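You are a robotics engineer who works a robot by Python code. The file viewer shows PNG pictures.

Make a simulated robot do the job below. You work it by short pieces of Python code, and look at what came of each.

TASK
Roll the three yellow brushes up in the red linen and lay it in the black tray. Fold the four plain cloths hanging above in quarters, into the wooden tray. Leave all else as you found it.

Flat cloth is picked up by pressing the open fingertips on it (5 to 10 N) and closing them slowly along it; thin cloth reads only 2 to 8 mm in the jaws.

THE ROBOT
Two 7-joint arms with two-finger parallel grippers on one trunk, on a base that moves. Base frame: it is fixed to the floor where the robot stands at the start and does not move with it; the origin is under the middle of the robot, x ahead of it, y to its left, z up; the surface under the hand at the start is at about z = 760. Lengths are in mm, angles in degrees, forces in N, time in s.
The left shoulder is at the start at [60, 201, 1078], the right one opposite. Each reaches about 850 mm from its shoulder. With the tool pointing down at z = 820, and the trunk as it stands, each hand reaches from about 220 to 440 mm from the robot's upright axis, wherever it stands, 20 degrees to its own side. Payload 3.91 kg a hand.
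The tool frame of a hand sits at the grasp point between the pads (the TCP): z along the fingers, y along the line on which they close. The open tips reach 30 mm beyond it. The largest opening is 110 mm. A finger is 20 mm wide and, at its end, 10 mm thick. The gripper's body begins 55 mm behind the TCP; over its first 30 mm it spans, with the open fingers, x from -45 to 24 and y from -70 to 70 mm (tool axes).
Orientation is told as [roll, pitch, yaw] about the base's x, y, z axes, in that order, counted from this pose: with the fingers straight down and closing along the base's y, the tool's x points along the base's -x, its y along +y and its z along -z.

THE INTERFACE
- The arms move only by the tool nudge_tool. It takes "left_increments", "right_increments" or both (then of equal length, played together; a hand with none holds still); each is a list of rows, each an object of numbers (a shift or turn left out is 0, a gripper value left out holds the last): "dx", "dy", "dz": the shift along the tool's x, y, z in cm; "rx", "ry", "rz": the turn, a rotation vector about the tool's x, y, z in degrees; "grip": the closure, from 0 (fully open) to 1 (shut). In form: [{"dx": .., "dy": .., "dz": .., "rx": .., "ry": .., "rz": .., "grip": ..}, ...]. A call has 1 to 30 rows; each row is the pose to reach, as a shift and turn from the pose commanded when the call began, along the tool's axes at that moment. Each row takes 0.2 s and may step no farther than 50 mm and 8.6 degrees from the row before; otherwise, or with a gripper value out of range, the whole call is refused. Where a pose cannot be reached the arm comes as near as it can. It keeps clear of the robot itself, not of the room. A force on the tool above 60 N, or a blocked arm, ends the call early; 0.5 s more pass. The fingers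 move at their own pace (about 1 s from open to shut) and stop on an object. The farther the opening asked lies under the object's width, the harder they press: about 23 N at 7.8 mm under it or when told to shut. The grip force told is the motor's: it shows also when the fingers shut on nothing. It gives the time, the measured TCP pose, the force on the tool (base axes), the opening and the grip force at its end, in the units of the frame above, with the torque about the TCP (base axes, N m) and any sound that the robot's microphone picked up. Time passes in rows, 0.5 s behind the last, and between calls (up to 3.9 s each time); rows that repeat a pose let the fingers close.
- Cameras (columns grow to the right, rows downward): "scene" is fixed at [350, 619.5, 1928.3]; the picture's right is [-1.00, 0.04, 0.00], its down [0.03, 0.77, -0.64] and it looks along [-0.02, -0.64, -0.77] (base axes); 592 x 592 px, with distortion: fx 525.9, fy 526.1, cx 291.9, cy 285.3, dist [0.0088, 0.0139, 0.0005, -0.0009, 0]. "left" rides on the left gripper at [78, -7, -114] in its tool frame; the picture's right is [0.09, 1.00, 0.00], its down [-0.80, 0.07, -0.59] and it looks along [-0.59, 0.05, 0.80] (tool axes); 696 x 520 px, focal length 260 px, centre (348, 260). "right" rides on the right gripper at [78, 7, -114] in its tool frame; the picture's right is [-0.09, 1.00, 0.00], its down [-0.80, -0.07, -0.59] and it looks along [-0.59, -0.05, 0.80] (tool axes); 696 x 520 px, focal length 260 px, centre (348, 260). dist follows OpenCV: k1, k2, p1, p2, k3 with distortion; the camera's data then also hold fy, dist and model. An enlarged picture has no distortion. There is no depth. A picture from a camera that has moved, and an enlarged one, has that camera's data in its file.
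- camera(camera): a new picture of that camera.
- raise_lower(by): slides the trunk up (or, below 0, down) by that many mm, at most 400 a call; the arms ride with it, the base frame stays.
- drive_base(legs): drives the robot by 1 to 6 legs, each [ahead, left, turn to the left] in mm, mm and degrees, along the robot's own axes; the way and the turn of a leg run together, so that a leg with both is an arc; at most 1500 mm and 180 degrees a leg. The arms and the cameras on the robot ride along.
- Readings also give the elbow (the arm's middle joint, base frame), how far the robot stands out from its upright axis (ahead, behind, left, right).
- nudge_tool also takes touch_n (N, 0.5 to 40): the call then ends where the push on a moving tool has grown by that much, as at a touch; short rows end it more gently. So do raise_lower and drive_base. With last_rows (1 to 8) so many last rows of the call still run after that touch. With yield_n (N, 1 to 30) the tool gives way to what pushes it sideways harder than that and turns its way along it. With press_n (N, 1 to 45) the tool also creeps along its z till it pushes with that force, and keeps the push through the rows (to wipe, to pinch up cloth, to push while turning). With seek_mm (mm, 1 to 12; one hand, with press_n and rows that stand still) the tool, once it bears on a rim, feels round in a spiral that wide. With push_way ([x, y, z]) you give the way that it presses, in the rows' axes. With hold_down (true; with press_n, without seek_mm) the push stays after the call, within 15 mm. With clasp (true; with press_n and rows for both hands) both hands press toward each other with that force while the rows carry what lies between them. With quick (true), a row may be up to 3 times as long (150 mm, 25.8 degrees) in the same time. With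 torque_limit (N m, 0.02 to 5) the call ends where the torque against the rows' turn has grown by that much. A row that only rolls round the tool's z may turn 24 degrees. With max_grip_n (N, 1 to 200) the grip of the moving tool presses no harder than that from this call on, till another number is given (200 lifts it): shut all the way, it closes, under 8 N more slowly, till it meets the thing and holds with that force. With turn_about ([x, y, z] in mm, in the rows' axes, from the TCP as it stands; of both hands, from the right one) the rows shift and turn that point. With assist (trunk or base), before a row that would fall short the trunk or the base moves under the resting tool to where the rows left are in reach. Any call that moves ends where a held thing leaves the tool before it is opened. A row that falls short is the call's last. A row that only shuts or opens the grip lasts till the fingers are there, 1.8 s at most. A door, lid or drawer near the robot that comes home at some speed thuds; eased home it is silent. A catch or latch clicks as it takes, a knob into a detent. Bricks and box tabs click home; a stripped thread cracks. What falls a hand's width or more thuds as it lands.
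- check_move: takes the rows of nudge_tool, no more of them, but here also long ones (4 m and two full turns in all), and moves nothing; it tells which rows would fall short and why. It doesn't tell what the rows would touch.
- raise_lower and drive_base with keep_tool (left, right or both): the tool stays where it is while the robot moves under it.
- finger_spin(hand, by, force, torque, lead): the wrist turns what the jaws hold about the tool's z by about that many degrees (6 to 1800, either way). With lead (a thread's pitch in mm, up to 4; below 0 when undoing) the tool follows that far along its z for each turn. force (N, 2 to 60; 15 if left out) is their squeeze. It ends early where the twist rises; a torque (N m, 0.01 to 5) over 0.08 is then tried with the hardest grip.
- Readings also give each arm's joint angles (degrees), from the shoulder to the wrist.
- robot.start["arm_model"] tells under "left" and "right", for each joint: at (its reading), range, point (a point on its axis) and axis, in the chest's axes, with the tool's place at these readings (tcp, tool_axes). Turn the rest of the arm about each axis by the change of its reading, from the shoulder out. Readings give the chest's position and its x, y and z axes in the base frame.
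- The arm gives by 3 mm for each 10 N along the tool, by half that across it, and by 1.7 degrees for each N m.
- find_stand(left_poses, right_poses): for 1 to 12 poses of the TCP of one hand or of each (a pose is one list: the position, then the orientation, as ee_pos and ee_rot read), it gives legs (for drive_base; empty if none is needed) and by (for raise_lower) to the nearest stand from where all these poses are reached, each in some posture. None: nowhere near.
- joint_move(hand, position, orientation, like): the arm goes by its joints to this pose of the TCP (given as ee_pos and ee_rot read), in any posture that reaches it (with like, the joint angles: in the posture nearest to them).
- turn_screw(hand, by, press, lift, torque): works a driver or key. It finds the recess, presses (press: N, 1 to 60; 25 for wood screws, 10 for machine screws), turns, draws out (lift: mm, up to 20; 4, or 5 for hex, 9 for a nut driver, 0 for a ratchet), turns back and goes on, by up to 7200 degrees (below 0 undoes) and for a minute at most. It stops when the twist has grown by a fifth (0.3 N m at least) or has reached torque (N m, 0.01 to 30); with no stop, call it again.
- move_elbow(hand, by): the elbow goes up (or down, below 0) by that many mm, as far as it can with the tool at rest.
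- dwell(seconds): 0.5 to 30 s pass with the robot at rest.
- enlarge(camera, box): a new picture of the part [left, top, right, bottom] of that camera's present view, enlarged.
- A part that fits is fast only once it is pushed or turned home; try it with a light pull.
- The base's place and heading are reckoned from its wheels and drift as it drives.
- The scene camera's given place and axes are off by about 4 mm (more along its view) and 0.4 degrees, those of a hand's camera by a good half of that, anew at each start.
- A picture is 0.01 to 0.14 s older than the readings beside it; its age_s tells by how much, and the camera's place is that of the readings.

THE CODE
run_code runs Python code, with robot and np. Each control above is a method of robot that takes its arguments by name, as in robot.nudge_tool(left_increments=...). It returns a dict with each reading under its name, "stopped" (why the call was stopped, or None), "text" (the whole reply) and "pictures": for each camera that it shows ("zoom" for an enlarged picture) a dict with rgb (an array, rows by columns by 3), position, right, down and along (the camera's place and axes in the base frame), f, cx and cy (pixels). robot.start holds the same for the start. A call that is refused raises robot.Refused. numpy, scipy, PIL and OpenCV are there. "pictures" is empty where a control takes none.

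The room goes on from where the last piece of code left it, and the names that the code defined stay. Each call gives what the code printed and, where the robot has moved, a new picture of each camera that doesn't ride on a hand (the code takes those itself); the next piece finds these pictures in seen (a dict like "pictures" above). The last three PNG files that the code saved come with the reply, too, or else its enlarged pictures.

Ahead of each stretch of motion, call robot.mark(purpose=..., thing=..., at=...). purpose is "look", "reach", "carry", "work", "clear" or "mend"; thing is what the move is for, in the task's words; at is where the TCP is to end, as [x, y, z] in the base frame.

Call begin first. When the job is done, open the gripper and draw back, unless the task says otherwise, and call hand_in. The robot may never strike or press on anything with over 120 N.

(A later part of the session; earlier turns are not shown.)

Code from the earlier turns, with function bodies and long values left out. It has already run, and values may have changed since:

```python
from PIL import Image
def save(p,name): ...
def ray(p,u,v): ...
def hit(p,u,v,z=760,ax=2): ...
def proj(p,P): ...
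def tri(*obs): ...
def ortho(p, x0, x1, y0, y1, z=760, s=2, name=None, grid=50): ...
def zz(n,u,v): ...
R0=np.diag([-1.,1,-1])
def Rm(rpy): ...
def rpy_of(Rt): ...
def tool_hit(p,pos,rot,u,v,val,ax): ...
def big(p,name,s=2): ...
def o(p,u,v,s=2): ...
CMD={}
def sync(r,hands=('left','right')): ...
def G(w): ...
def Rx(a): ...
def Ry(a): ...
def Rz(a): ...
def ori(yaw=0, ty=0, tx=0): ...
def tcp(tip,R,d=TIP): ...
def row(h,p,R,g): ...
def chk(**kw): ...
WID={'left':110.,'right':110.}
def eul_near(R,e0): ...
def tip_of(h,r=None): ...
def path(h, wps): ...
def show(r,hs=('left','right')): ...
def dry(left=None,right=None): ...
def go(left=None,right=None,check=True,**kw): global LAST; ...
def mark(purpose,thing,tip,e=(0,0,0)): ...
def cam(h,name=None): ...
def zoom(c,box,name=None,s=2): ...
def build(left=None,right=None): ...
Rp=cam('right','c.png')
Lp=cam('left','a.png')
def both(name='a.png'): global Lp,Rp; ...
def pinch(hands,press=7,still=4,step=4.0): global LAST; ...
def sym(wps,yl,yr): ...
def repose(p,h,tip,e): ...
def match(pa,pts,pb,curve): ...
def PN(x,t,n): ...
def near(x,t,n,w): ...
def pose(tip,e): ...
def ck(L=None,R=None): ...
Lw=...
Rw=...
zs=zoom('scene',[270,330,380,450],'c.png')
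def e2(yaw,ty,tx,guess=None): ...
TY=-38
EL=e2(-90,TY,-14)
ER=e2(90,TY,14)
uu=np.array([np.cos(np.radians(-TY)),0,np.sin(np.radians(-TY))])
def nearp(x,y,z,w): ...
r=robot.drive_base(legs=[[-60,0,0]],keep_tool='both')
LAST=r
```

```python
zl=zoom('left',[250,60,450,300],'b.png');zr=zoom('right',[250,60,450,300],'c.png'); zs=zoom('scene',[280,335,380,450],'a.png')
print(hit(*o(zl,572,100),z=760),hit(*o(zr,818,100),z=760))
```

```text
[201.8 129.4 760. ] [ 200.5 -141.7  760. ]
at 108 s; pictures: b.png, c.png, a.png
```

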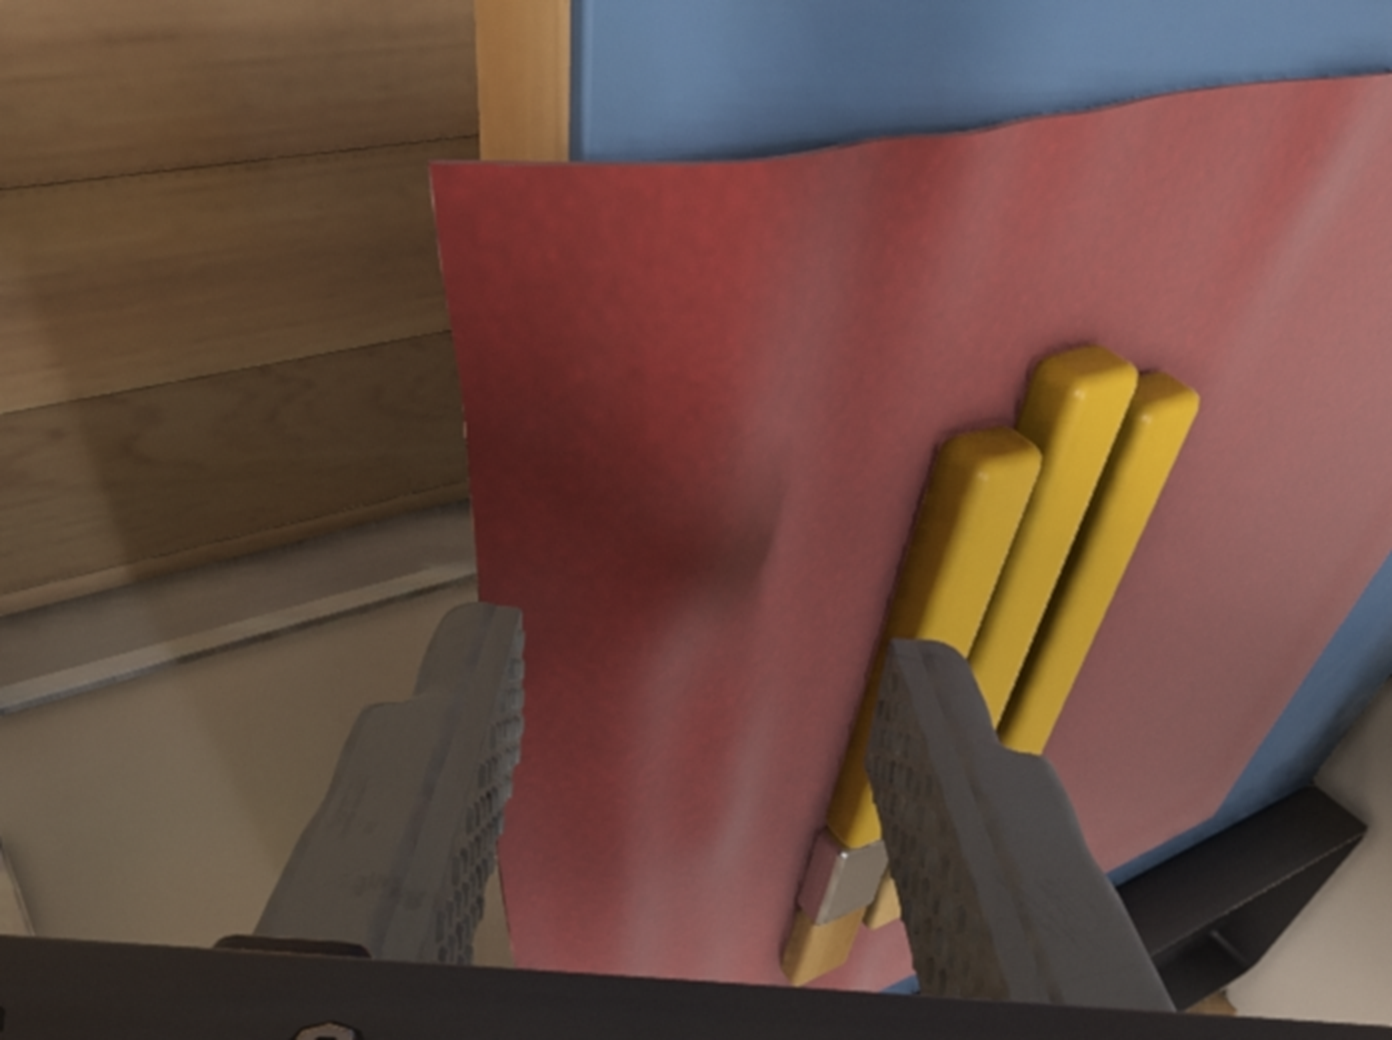

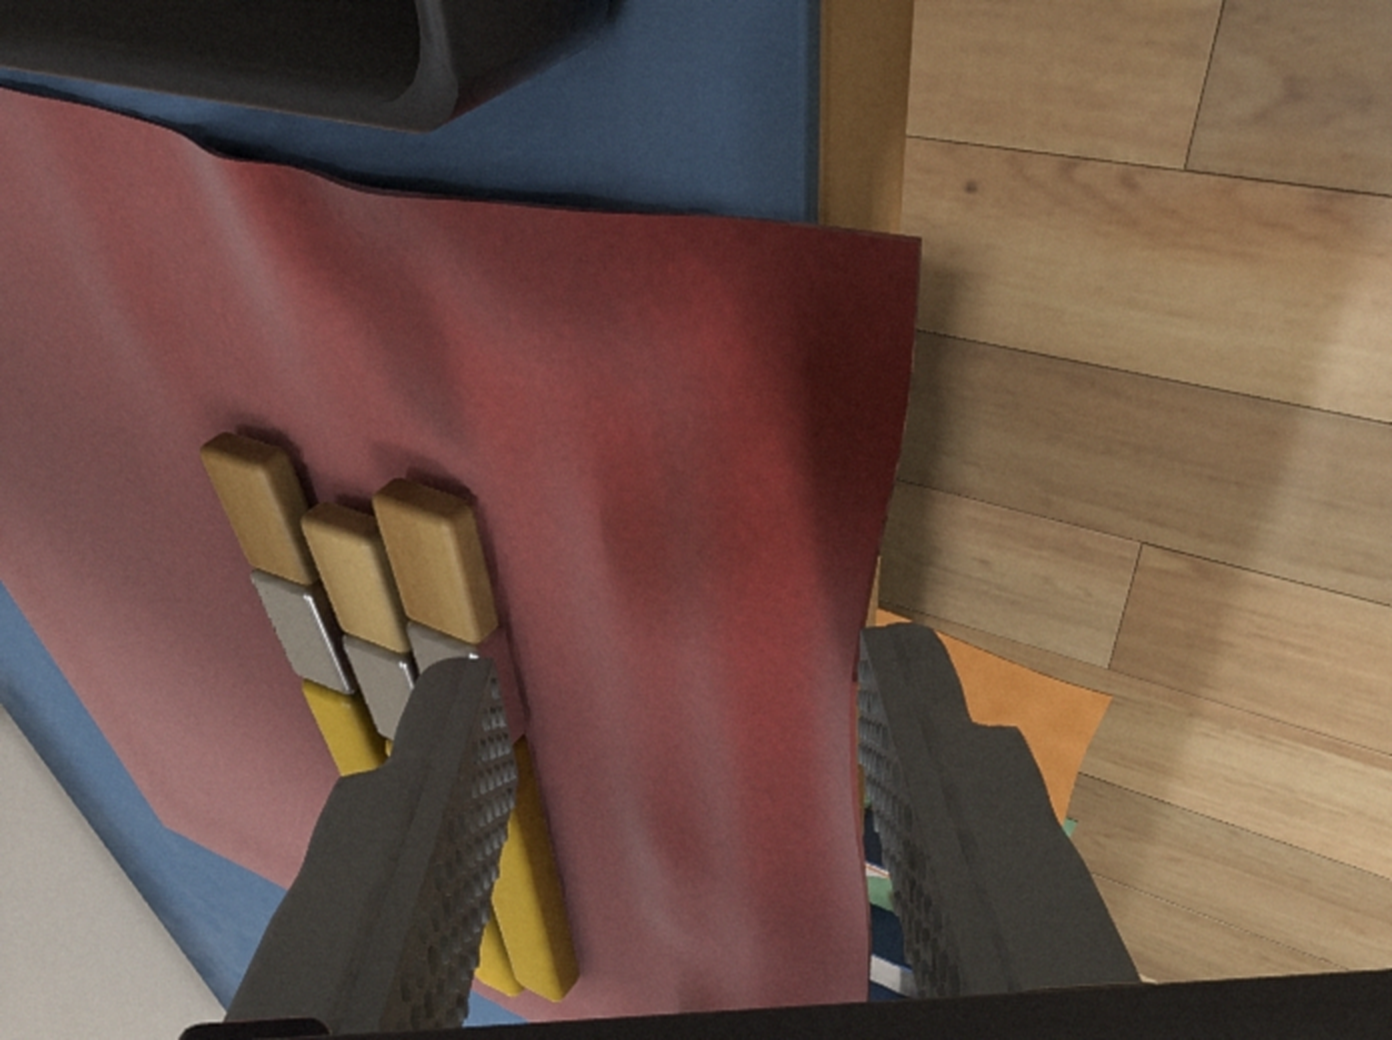

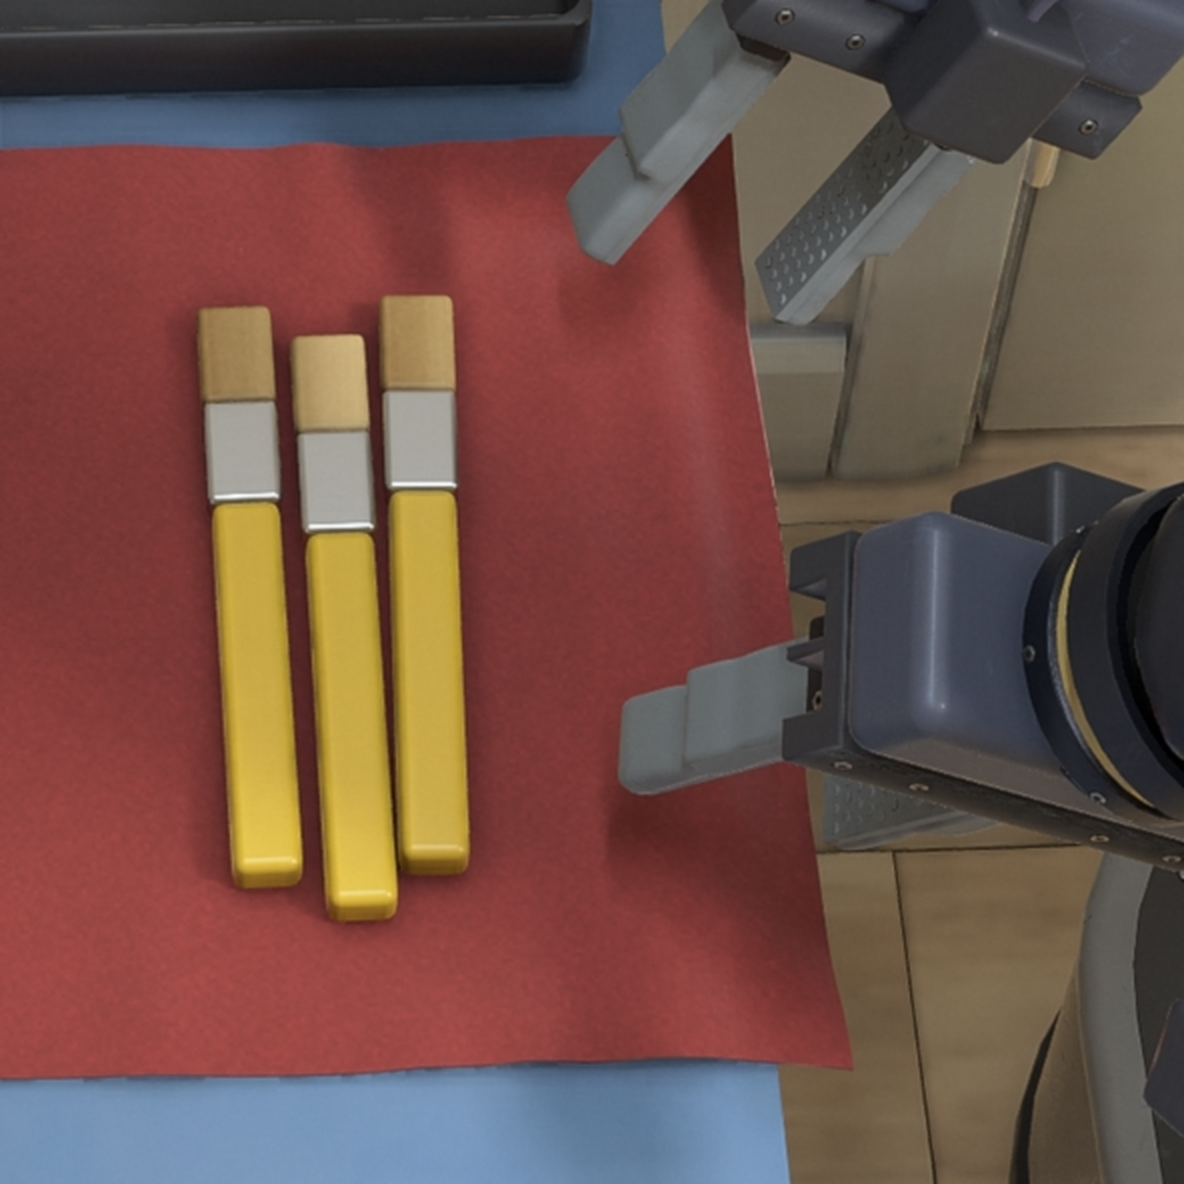

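```python
sc=[(730,133),(740,250),(750,340),(770,470),(790,620),(808,780),(825,900),(852,1068)]
print(tri(o(zl,430,162),o(zs,852,1068)),tri(o(zr,920,238),o(zs,730,133)))
for P in match(zl,[(455,350),(470,480),(478,590),(505,900)],zs,sc)+match(zr,[(908,400),(880,545),(862,640),(865,900)],zs,sc): print(P)
print([hit(*o(zs,*c),z=757) for c in sc])
print('brush row',hit(*o(zs,455,400),z=774),hit(*o(zs,468,850),z=774),hit(*o(zs,205,410),z=774),hit(*o(zs,232,860),z=774))
```

```text
(array([184.3, 123. , 763.8]), [3.4, 3.4]) (array([ 186.8, -130.5,  762.1]), [0.0, 0.0])
(array([184.9, 106.9, 763.5]), [0.0, 0.0])
(array([185.6,  90.2, 763.7]), [0.0, 0.0])
(array([186.1,  72.4, 762.8]), [0.0, 0.0])
(array([186.7,   2.5, 764.1]), [0.2, 0.2])
(array([ 187.2, -111.7,  761.4]), [0.1, 0.1])
(array([188.2, -93. , 765.2]), [0.1, 0.1])
(array([188.7, -78.8, 768.1]), [0.0, 0.0])
(array([187. , -16.3, 765.3]), [0.0, 0.0])
[array([ 186.1, -133.8,  757. ]), array([187.1, -99. , 757. ]), array([187.2, -73. , 757. ]), array([186.1, -36.4, 757. ]), array([185.5,   4.2, 757. ]), array([185.7,  45.7, 757. ]), array([185.1,  75.8, 757. ]), array([183.5, 116.5, 757. ])]
brush row [262.8 -48.9 774. ] [267.8  68.5 774. ] [323.6 -48.4 774. ] [321.9  68.9 774. ]
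at 108 s; pictures: none, as the robot has not moved
```

```python
TY=-40; EL=e2(-90,TY,-14);ER=e2(90,TY,14); uu=np.array([np.cos(np.radians(-TY)),0,np.sin(np.radians(-TY))])
mark('reach','red linen',nearp(202,62,768,0),EL)
sc_=[(3,175,762,48),(2,181,744,48),(2,197,745,48),(3,198,763,48),(2,201,767,22),(2,202,768,0)]
r=go(left=[(n,nearp(x,62,z,w),EL,w) for n,x,z,w in sc_],right=[(n,nearp(x,-74,z,w),ER,w) for n,x,z,w in sc_])
both(); zl=zoom('left',[270,90,430,300],'b.png');zr=zoom('right',[270,90,430,300],'c.png');
```

```text
left: tip [202.2  62.5 768.2] eul [-101.2  -38.6  -17.8] F [ 0.4 -0.1  0.8] w 2.0 gf 23.1 elb [ 124.   89. 1246.] q [-31  69 -20 134   1 -56 -73]
right: tip [202.  -74.1 767.6] eul [101.6 -38.5  18.2] F [ 0.   0.  -0.2] w 2.0 gf 23.3 elb [ 105.  -43. 1238.] q [-39  74 -30 134  -6 -58 -60]
t 111.2 stopped: None chest z 1077.9
  >> ["left joints allow a turn about the tool's z of: [0.0, -360.0]", "right joints allow a turn about the tool's z of: [360.0, -10.0]", 'stops so far: 1']
at 111 s; pictures: scene, a.png, b.png, c.png
```

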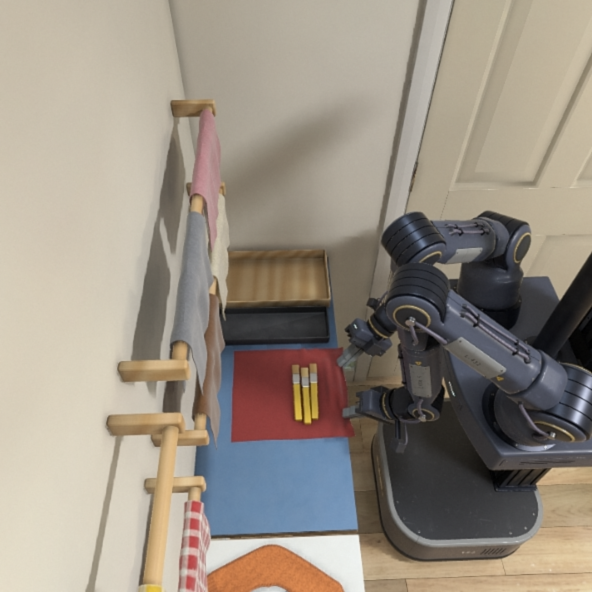

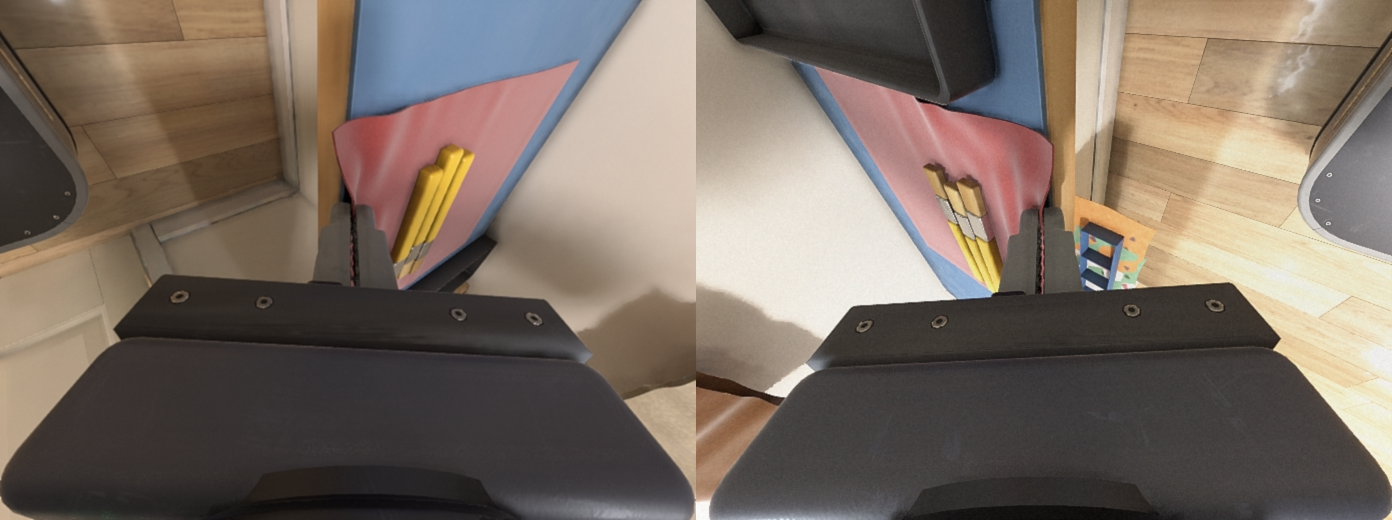

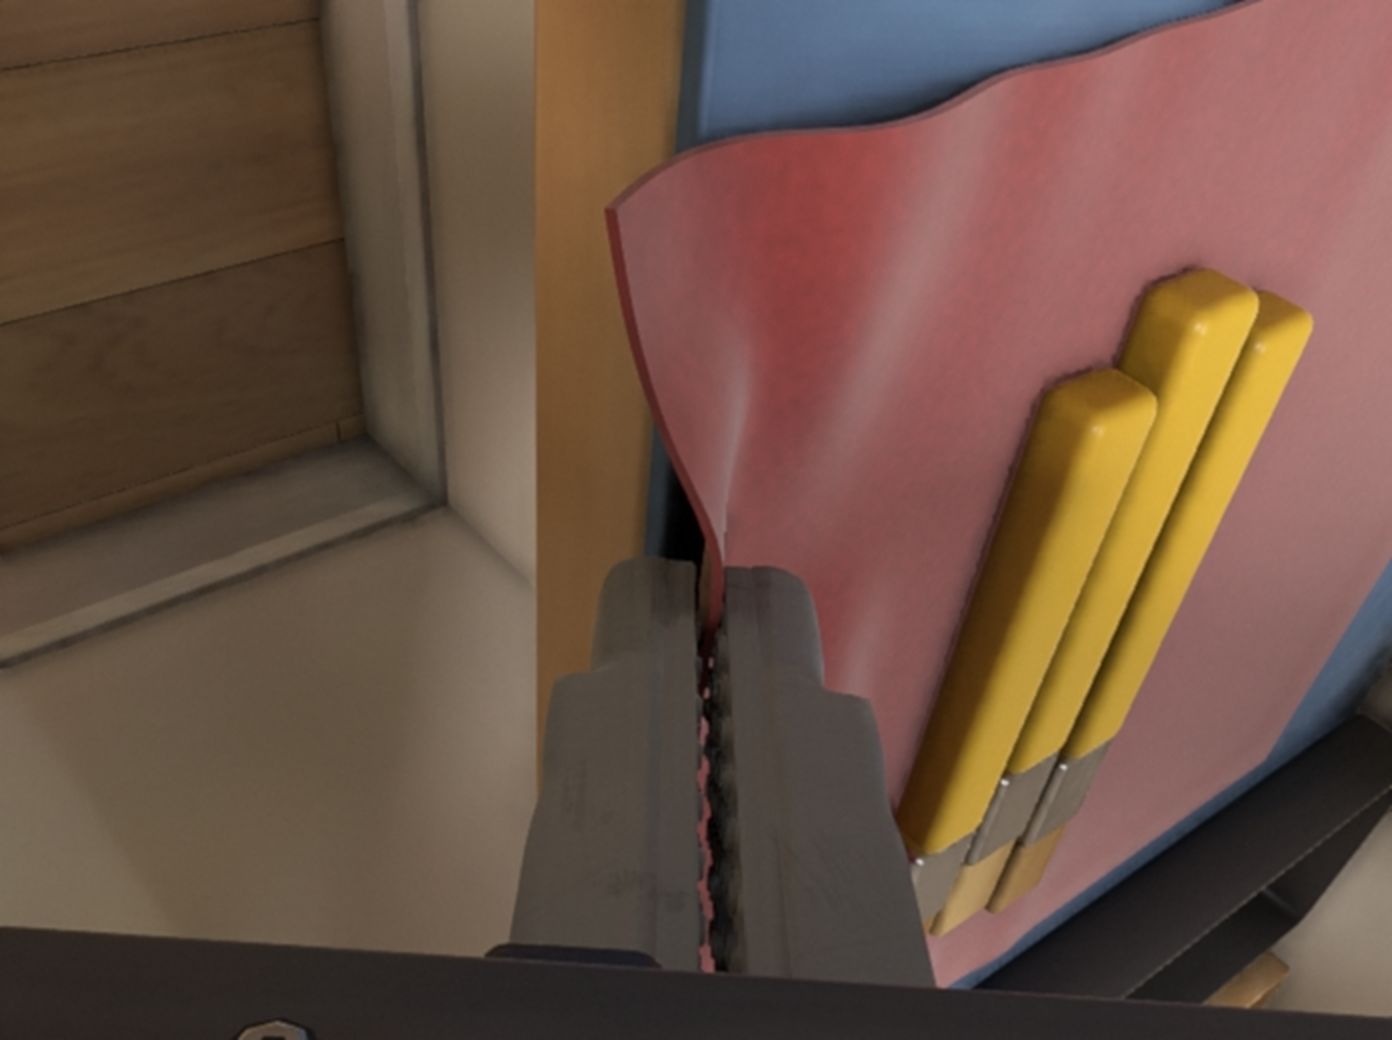

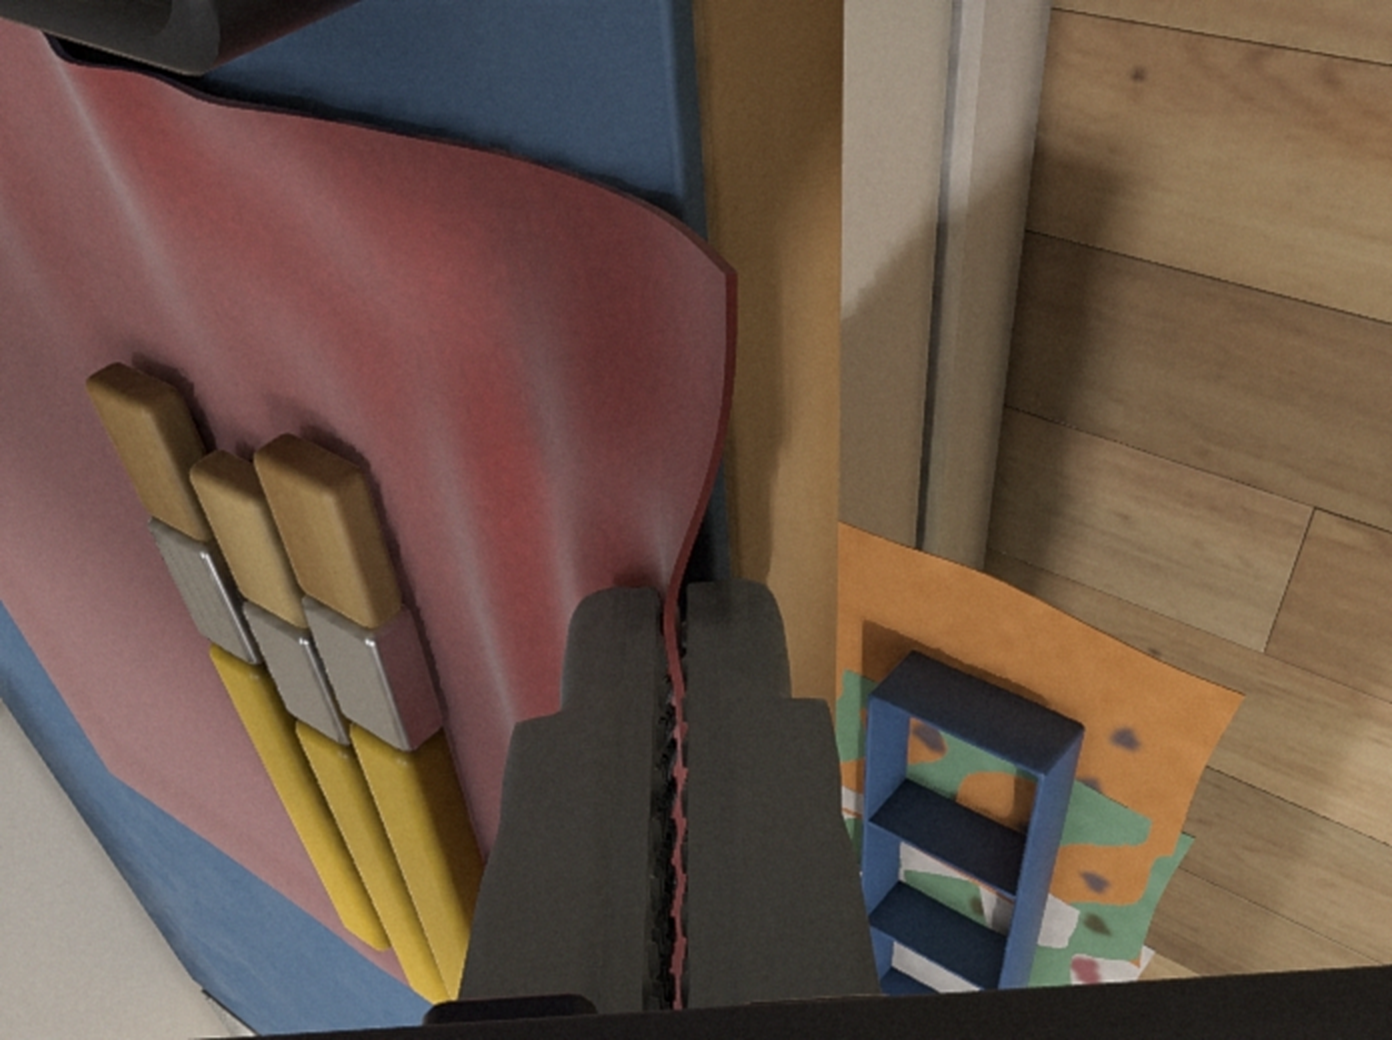

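```python
def sym2(wps,yl,yr):
    Lw=[(n,None if p is None else [p[0],yl,p[1]],None if e is None else e2(-90,e[0],-e[1]),w) for n,p,e,w in wps]
    Rw=[(n,None if p is None else [p[0],yr,p[1]],None if e is None else e2(90,e[0],e[1]),w) for n,p,e,w in wps]
    return dict(left=Lw,right=Rw)
mark('work','red linen',[317,62,783],e2(-90,30,-14))
r=go(**sym2([(2,(212,793),(-30,14),0),(3,(240,815),(-13,14),0),(3,(275,820),(7,14),0),(3,(305,803),(23,14),0),(2,(317,783),(30,14),0)],62,-74))
both(); zl=zoom('left',[270,90,430,300],'b.png');zr=zoom('right',[270,90,430,300],'c.png');
```

```text
left: tip [317.1  61.6 783. ] eul [-82.2  28.8 -15.9] F [-0.1  0.1  0.2] w 2.0 gf 22.6 elb [ 182.  206. 1155.] q [ -4  77   2  50  -3  81 -75]
right: tip [317.6 -73.9 783.3] eul [82.1 28.8 16.2] F [-0.4 -0.5 -0.3] w 1.7 gf 23.3 elb [ 182. -244. 1139.] q [  3  78  16  51 -17  82 -70]
t 114.4 stopped: None chest z 1077.9
  >> ["left joints allow a turn about the tool's z of: [110.0, -270.0]", "right joints allow a turn about the tool's z of: [270.0, -110.0]", 'stops so far: 1']
at 114 s; pictures: scene, a.png, b.png, c.png
```

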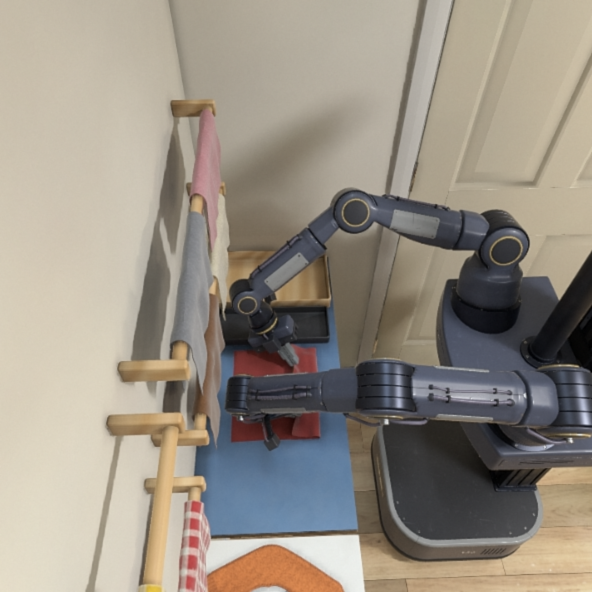

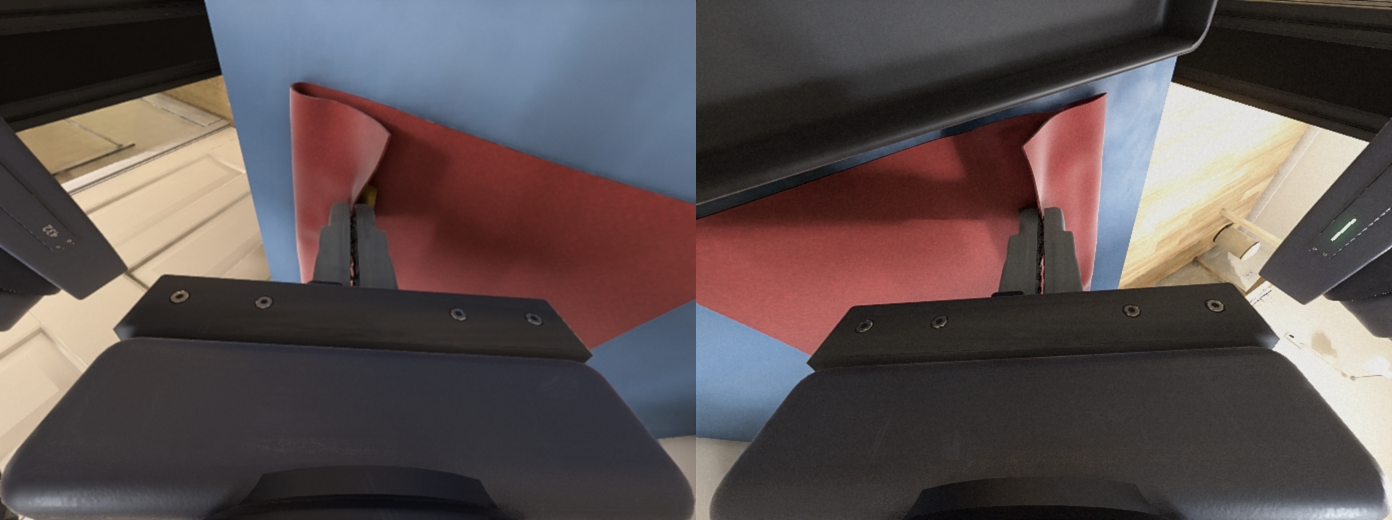

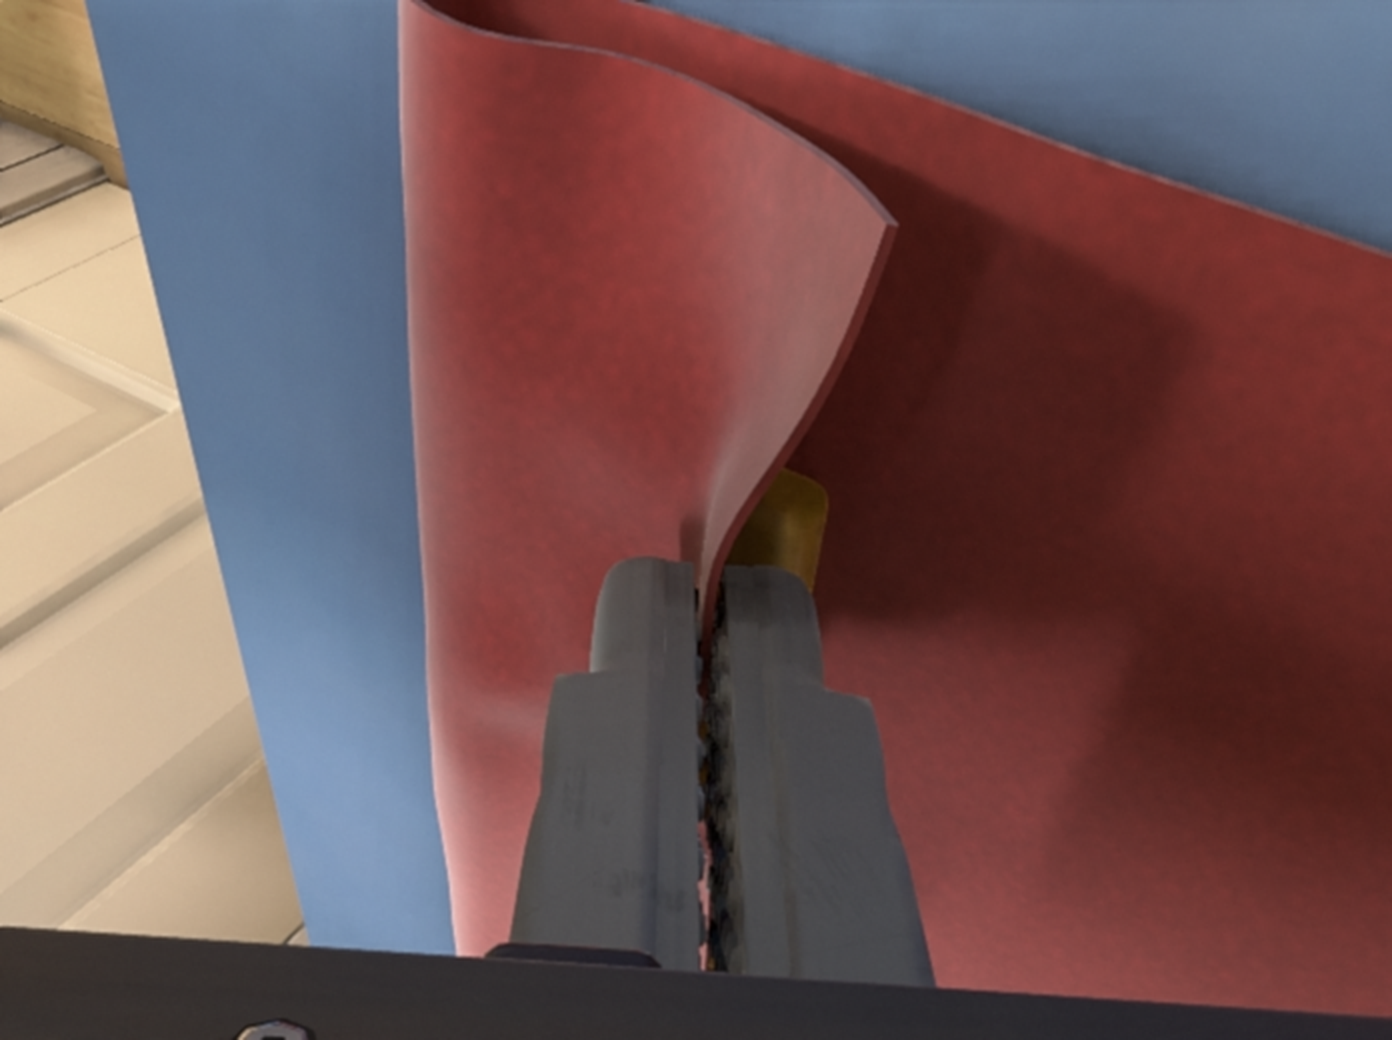

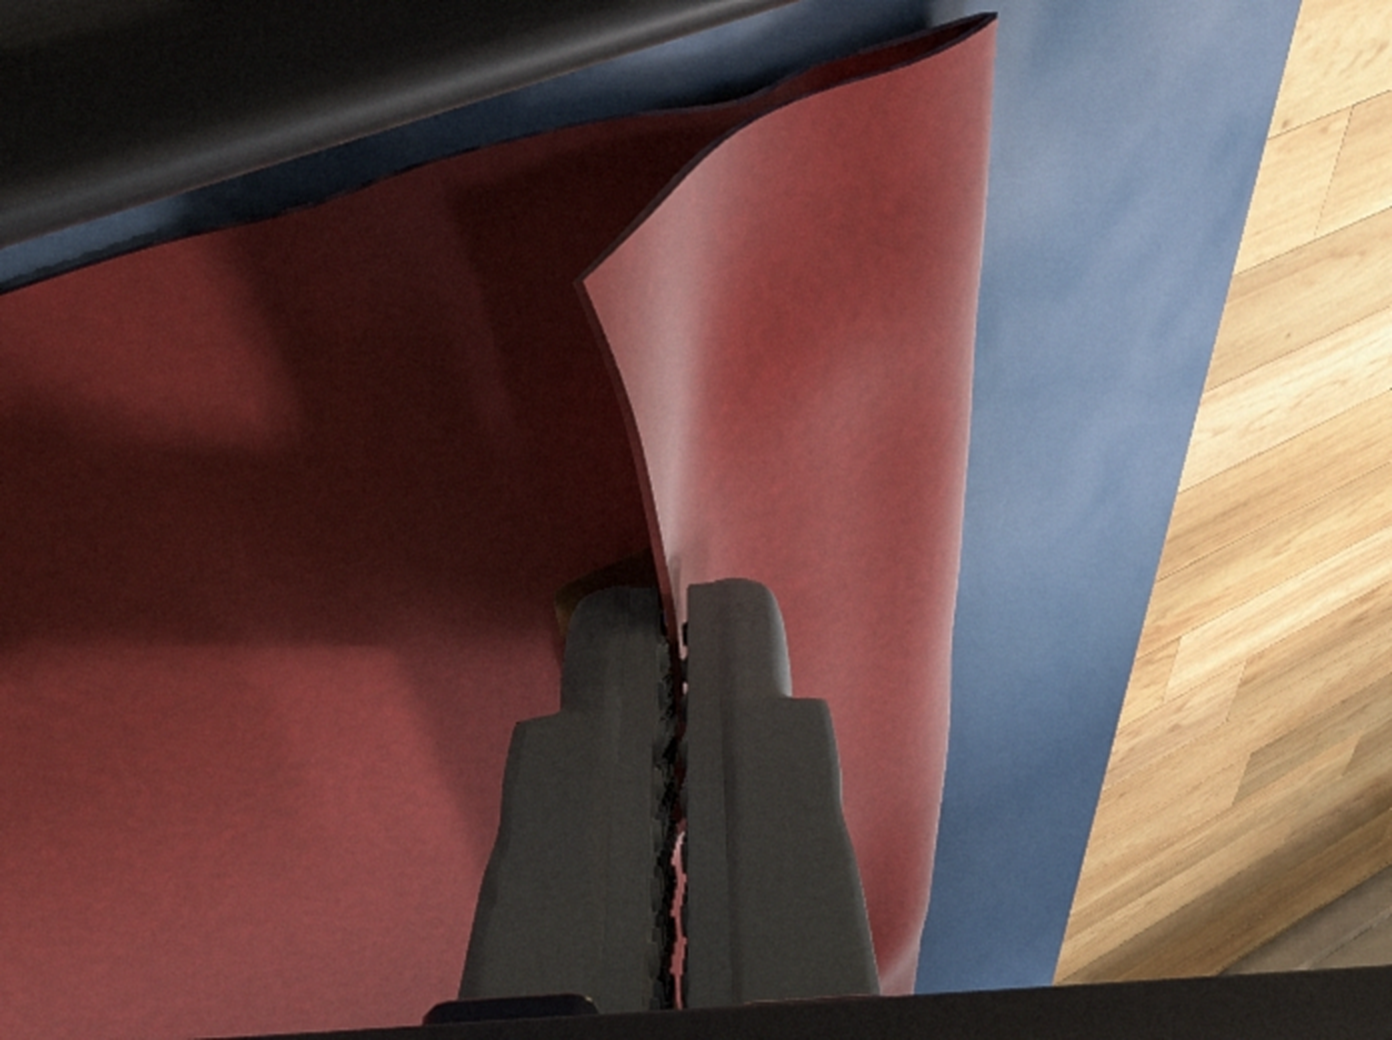

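```python
mark('reach','red linen',[455,62,770],(-90,0,-28))
r=go(**sym2([(1,None,None,16),(3,(345,786),(25,17),18),(4,(410,788),(9,25),26),(3,(453,771),(0,28),26)],62,-74))
both(); a=ortho(Lp,380,520,20,150,z=761,s=4,grid=10);b=ortho(Rp,380,520,-150,-20,z=761,s=4,grid=10);Image.fromarray(np.hstack([a,b])).save('b.png')
zs=zoom('scene',[220,330,350,455],'c.png')
```

```text
left: tip [453.5  61.9 771.3] eul [-89.6   0.  -27.8] F [0.  0.  0.3] w 26.9 gf 0.0 elb [ 185.  243. 1129.] q [  4  79   9  43  -1  58 -91]
right: tip [453.1 -73.6 770.8] eul [90.2  0.3 27.9] F [-0.5 -0.2  0.2] w 26.9 gf 0.0 elb [ 182. -271. 1111.] q [  9  81  23  42 -17  60 -87]
t 117.4 stopped: None chest z 1077.9
  >> ["left joints allow a turn about the tool's z of: [90.0, -280.0]", "right joints allow a turn about the tool's z of: [280.0, -90.0]", 'stops so far: 1']
at 117 s; pictures: scene, a.png, b.png, c.png
```

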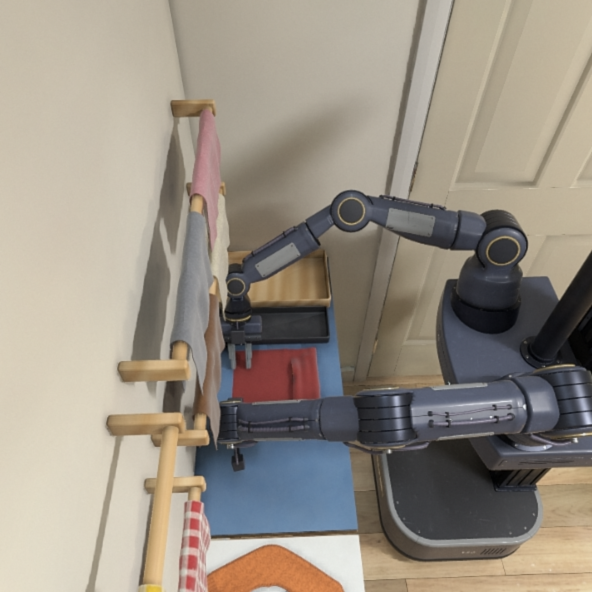

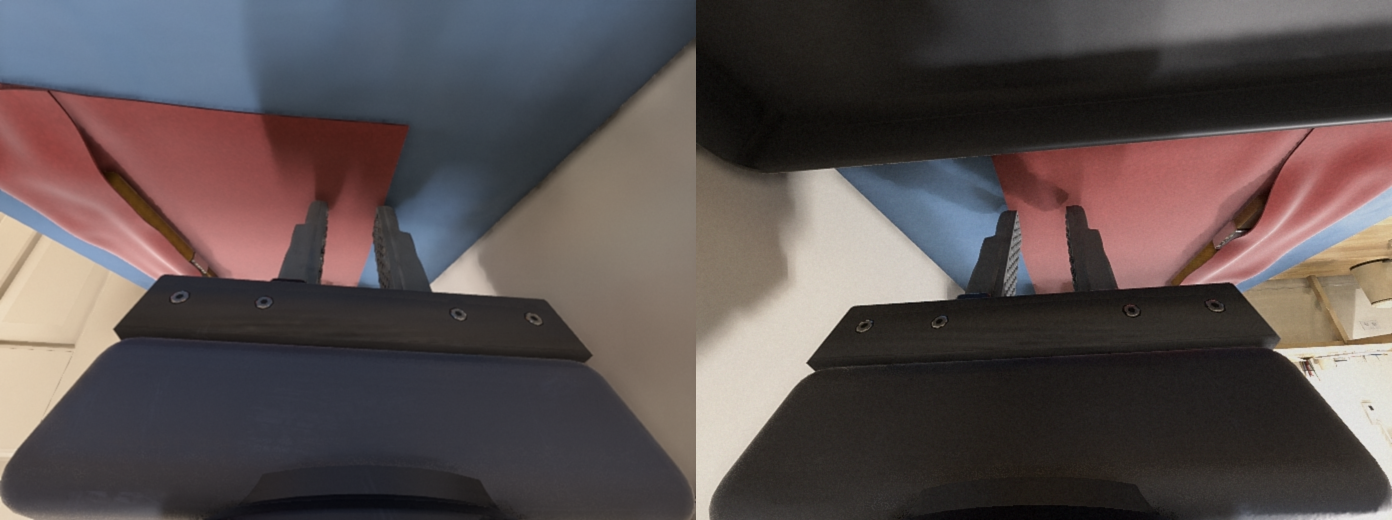

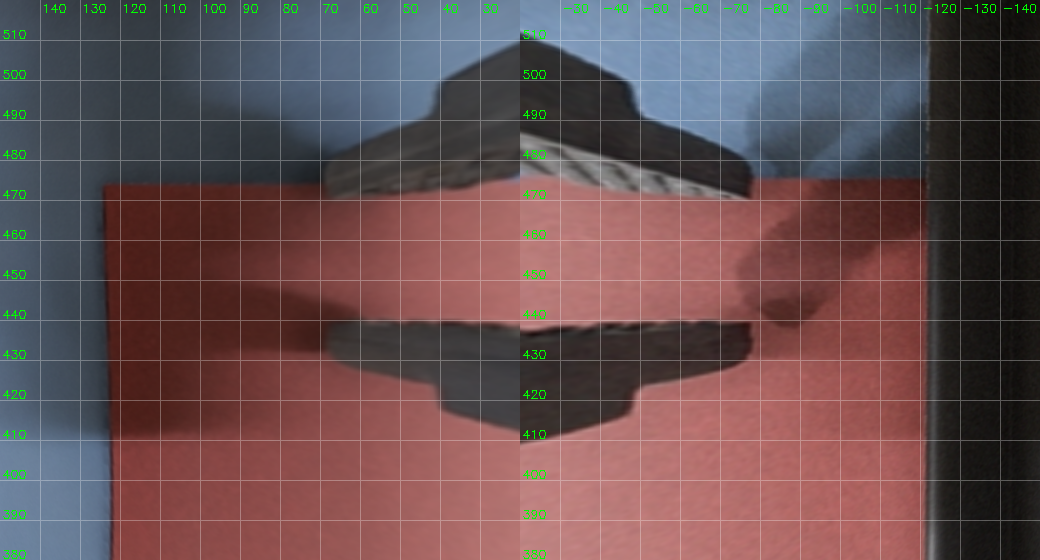

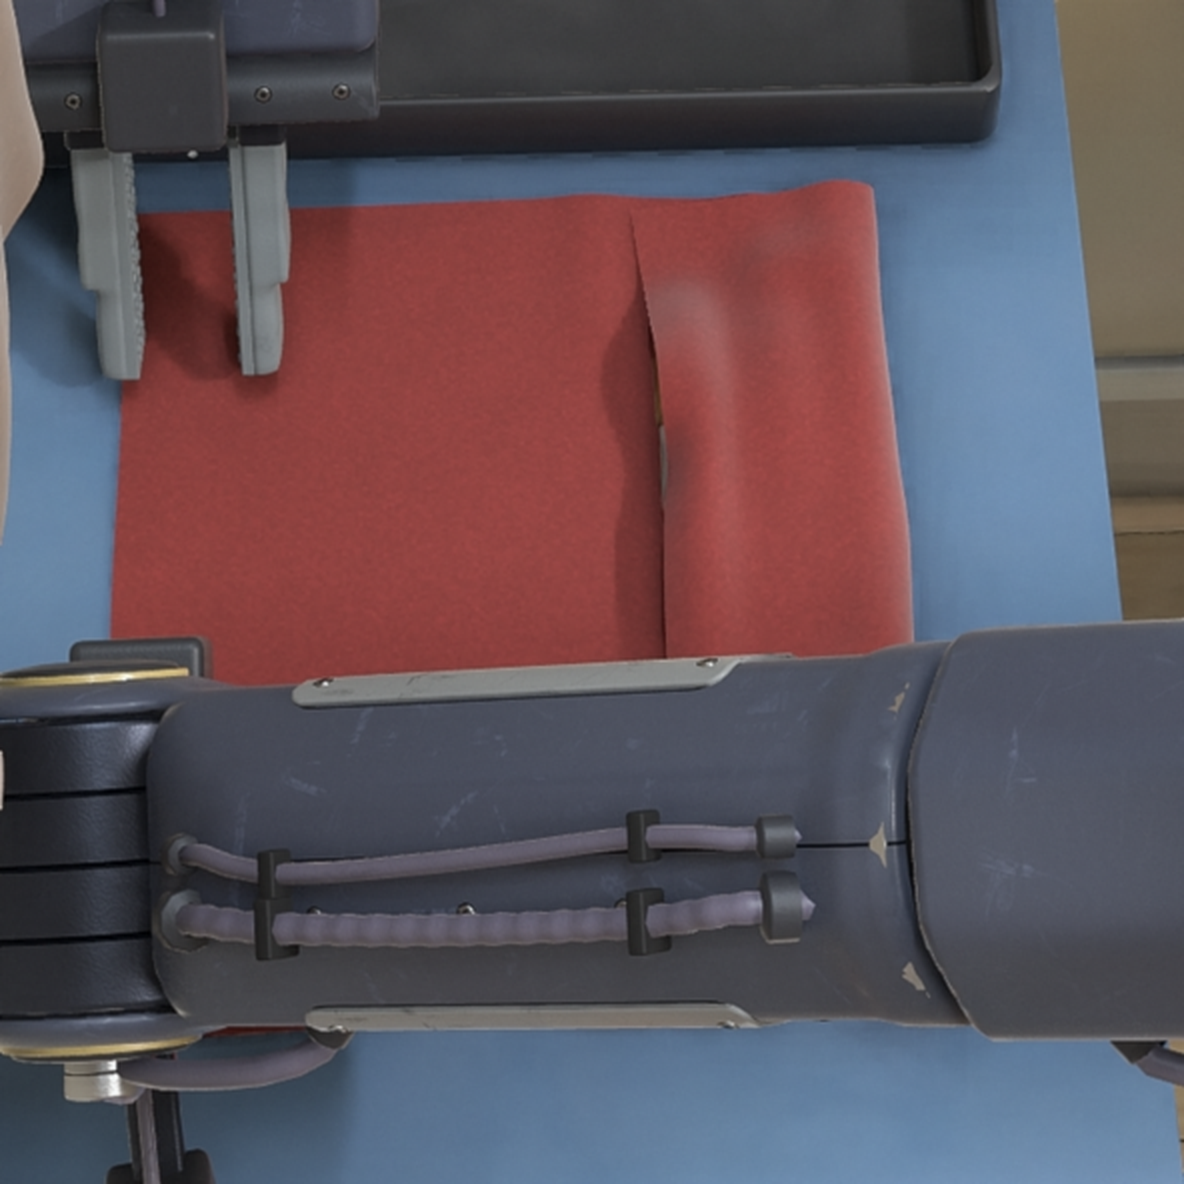

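```python
def pinch(hands,ws,press=7,still=3,down=None):
    global LAST
    rows={}
    for h in hands:
        p,R,g=CMD[h]; p1=p+(np.array(down,float) if down is not None else 0)
        rows[h+'_increments']=[row(h,p1,R,G(w)) for w in [WID[h]]*still+list(ws)]
    r=robot.nudge_tool(**rows,press_n=press); LAST=r
    for h in hands:
        WID[h]=ws[-1]; sync(r,(h,)); CMD[h][2]=G(ws[-1])
        CMD[h][0]=CMD[h][0]+CMD[h][1][:,2]*0.3*float(np.clip(-np.dot(r[h+'_wrist_force'],CMD[h][1][:,2]),0,15))
    show(r,hands); return r
mark('work','red linen',[455,62,765.5],(-90,0,-28))
r=pinch(('left','right'),(20,13,0),down=[1.5,0,-4.5],still=4)
both(); zl=zoom('left',[270,90,430,300],'b.png');zr=zoom('right',[270,90,430,300],'c.png');
```

```text
left: tip [456.3  59.9 765.9] eul [-90.1  -0.4 -28.3] F [0.2 0.1 7.8] w 7.1 gf 11.4 elb [ 186.  241. 1121.] q [  4  81   9  41  -1  58 -92]
right: tip [456.1 -71.9 766.3] eul [90.  -0.  28.3] F [-0.8 -0.1  7.2] w 3.1 gf 3.6 elb [ 183. -268. 1104.] q [  9  82  23  40 -17  60 -87]
t 124.2 stopped: None chest z 1077.9
  >> ['left_mean force: [0.26, 0.12, 7.81]', 'right_mean force: [-0.85, -0.37, 7.6]', "left joints allow a turn about the tool's z of: [90.0, -280.0]", "right joints allow a turn about the tool's z of: [280.0, -90.0]", 'stops so far: 1']
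at 124 s; pictures: scene, a.png, b.png, c.png
```

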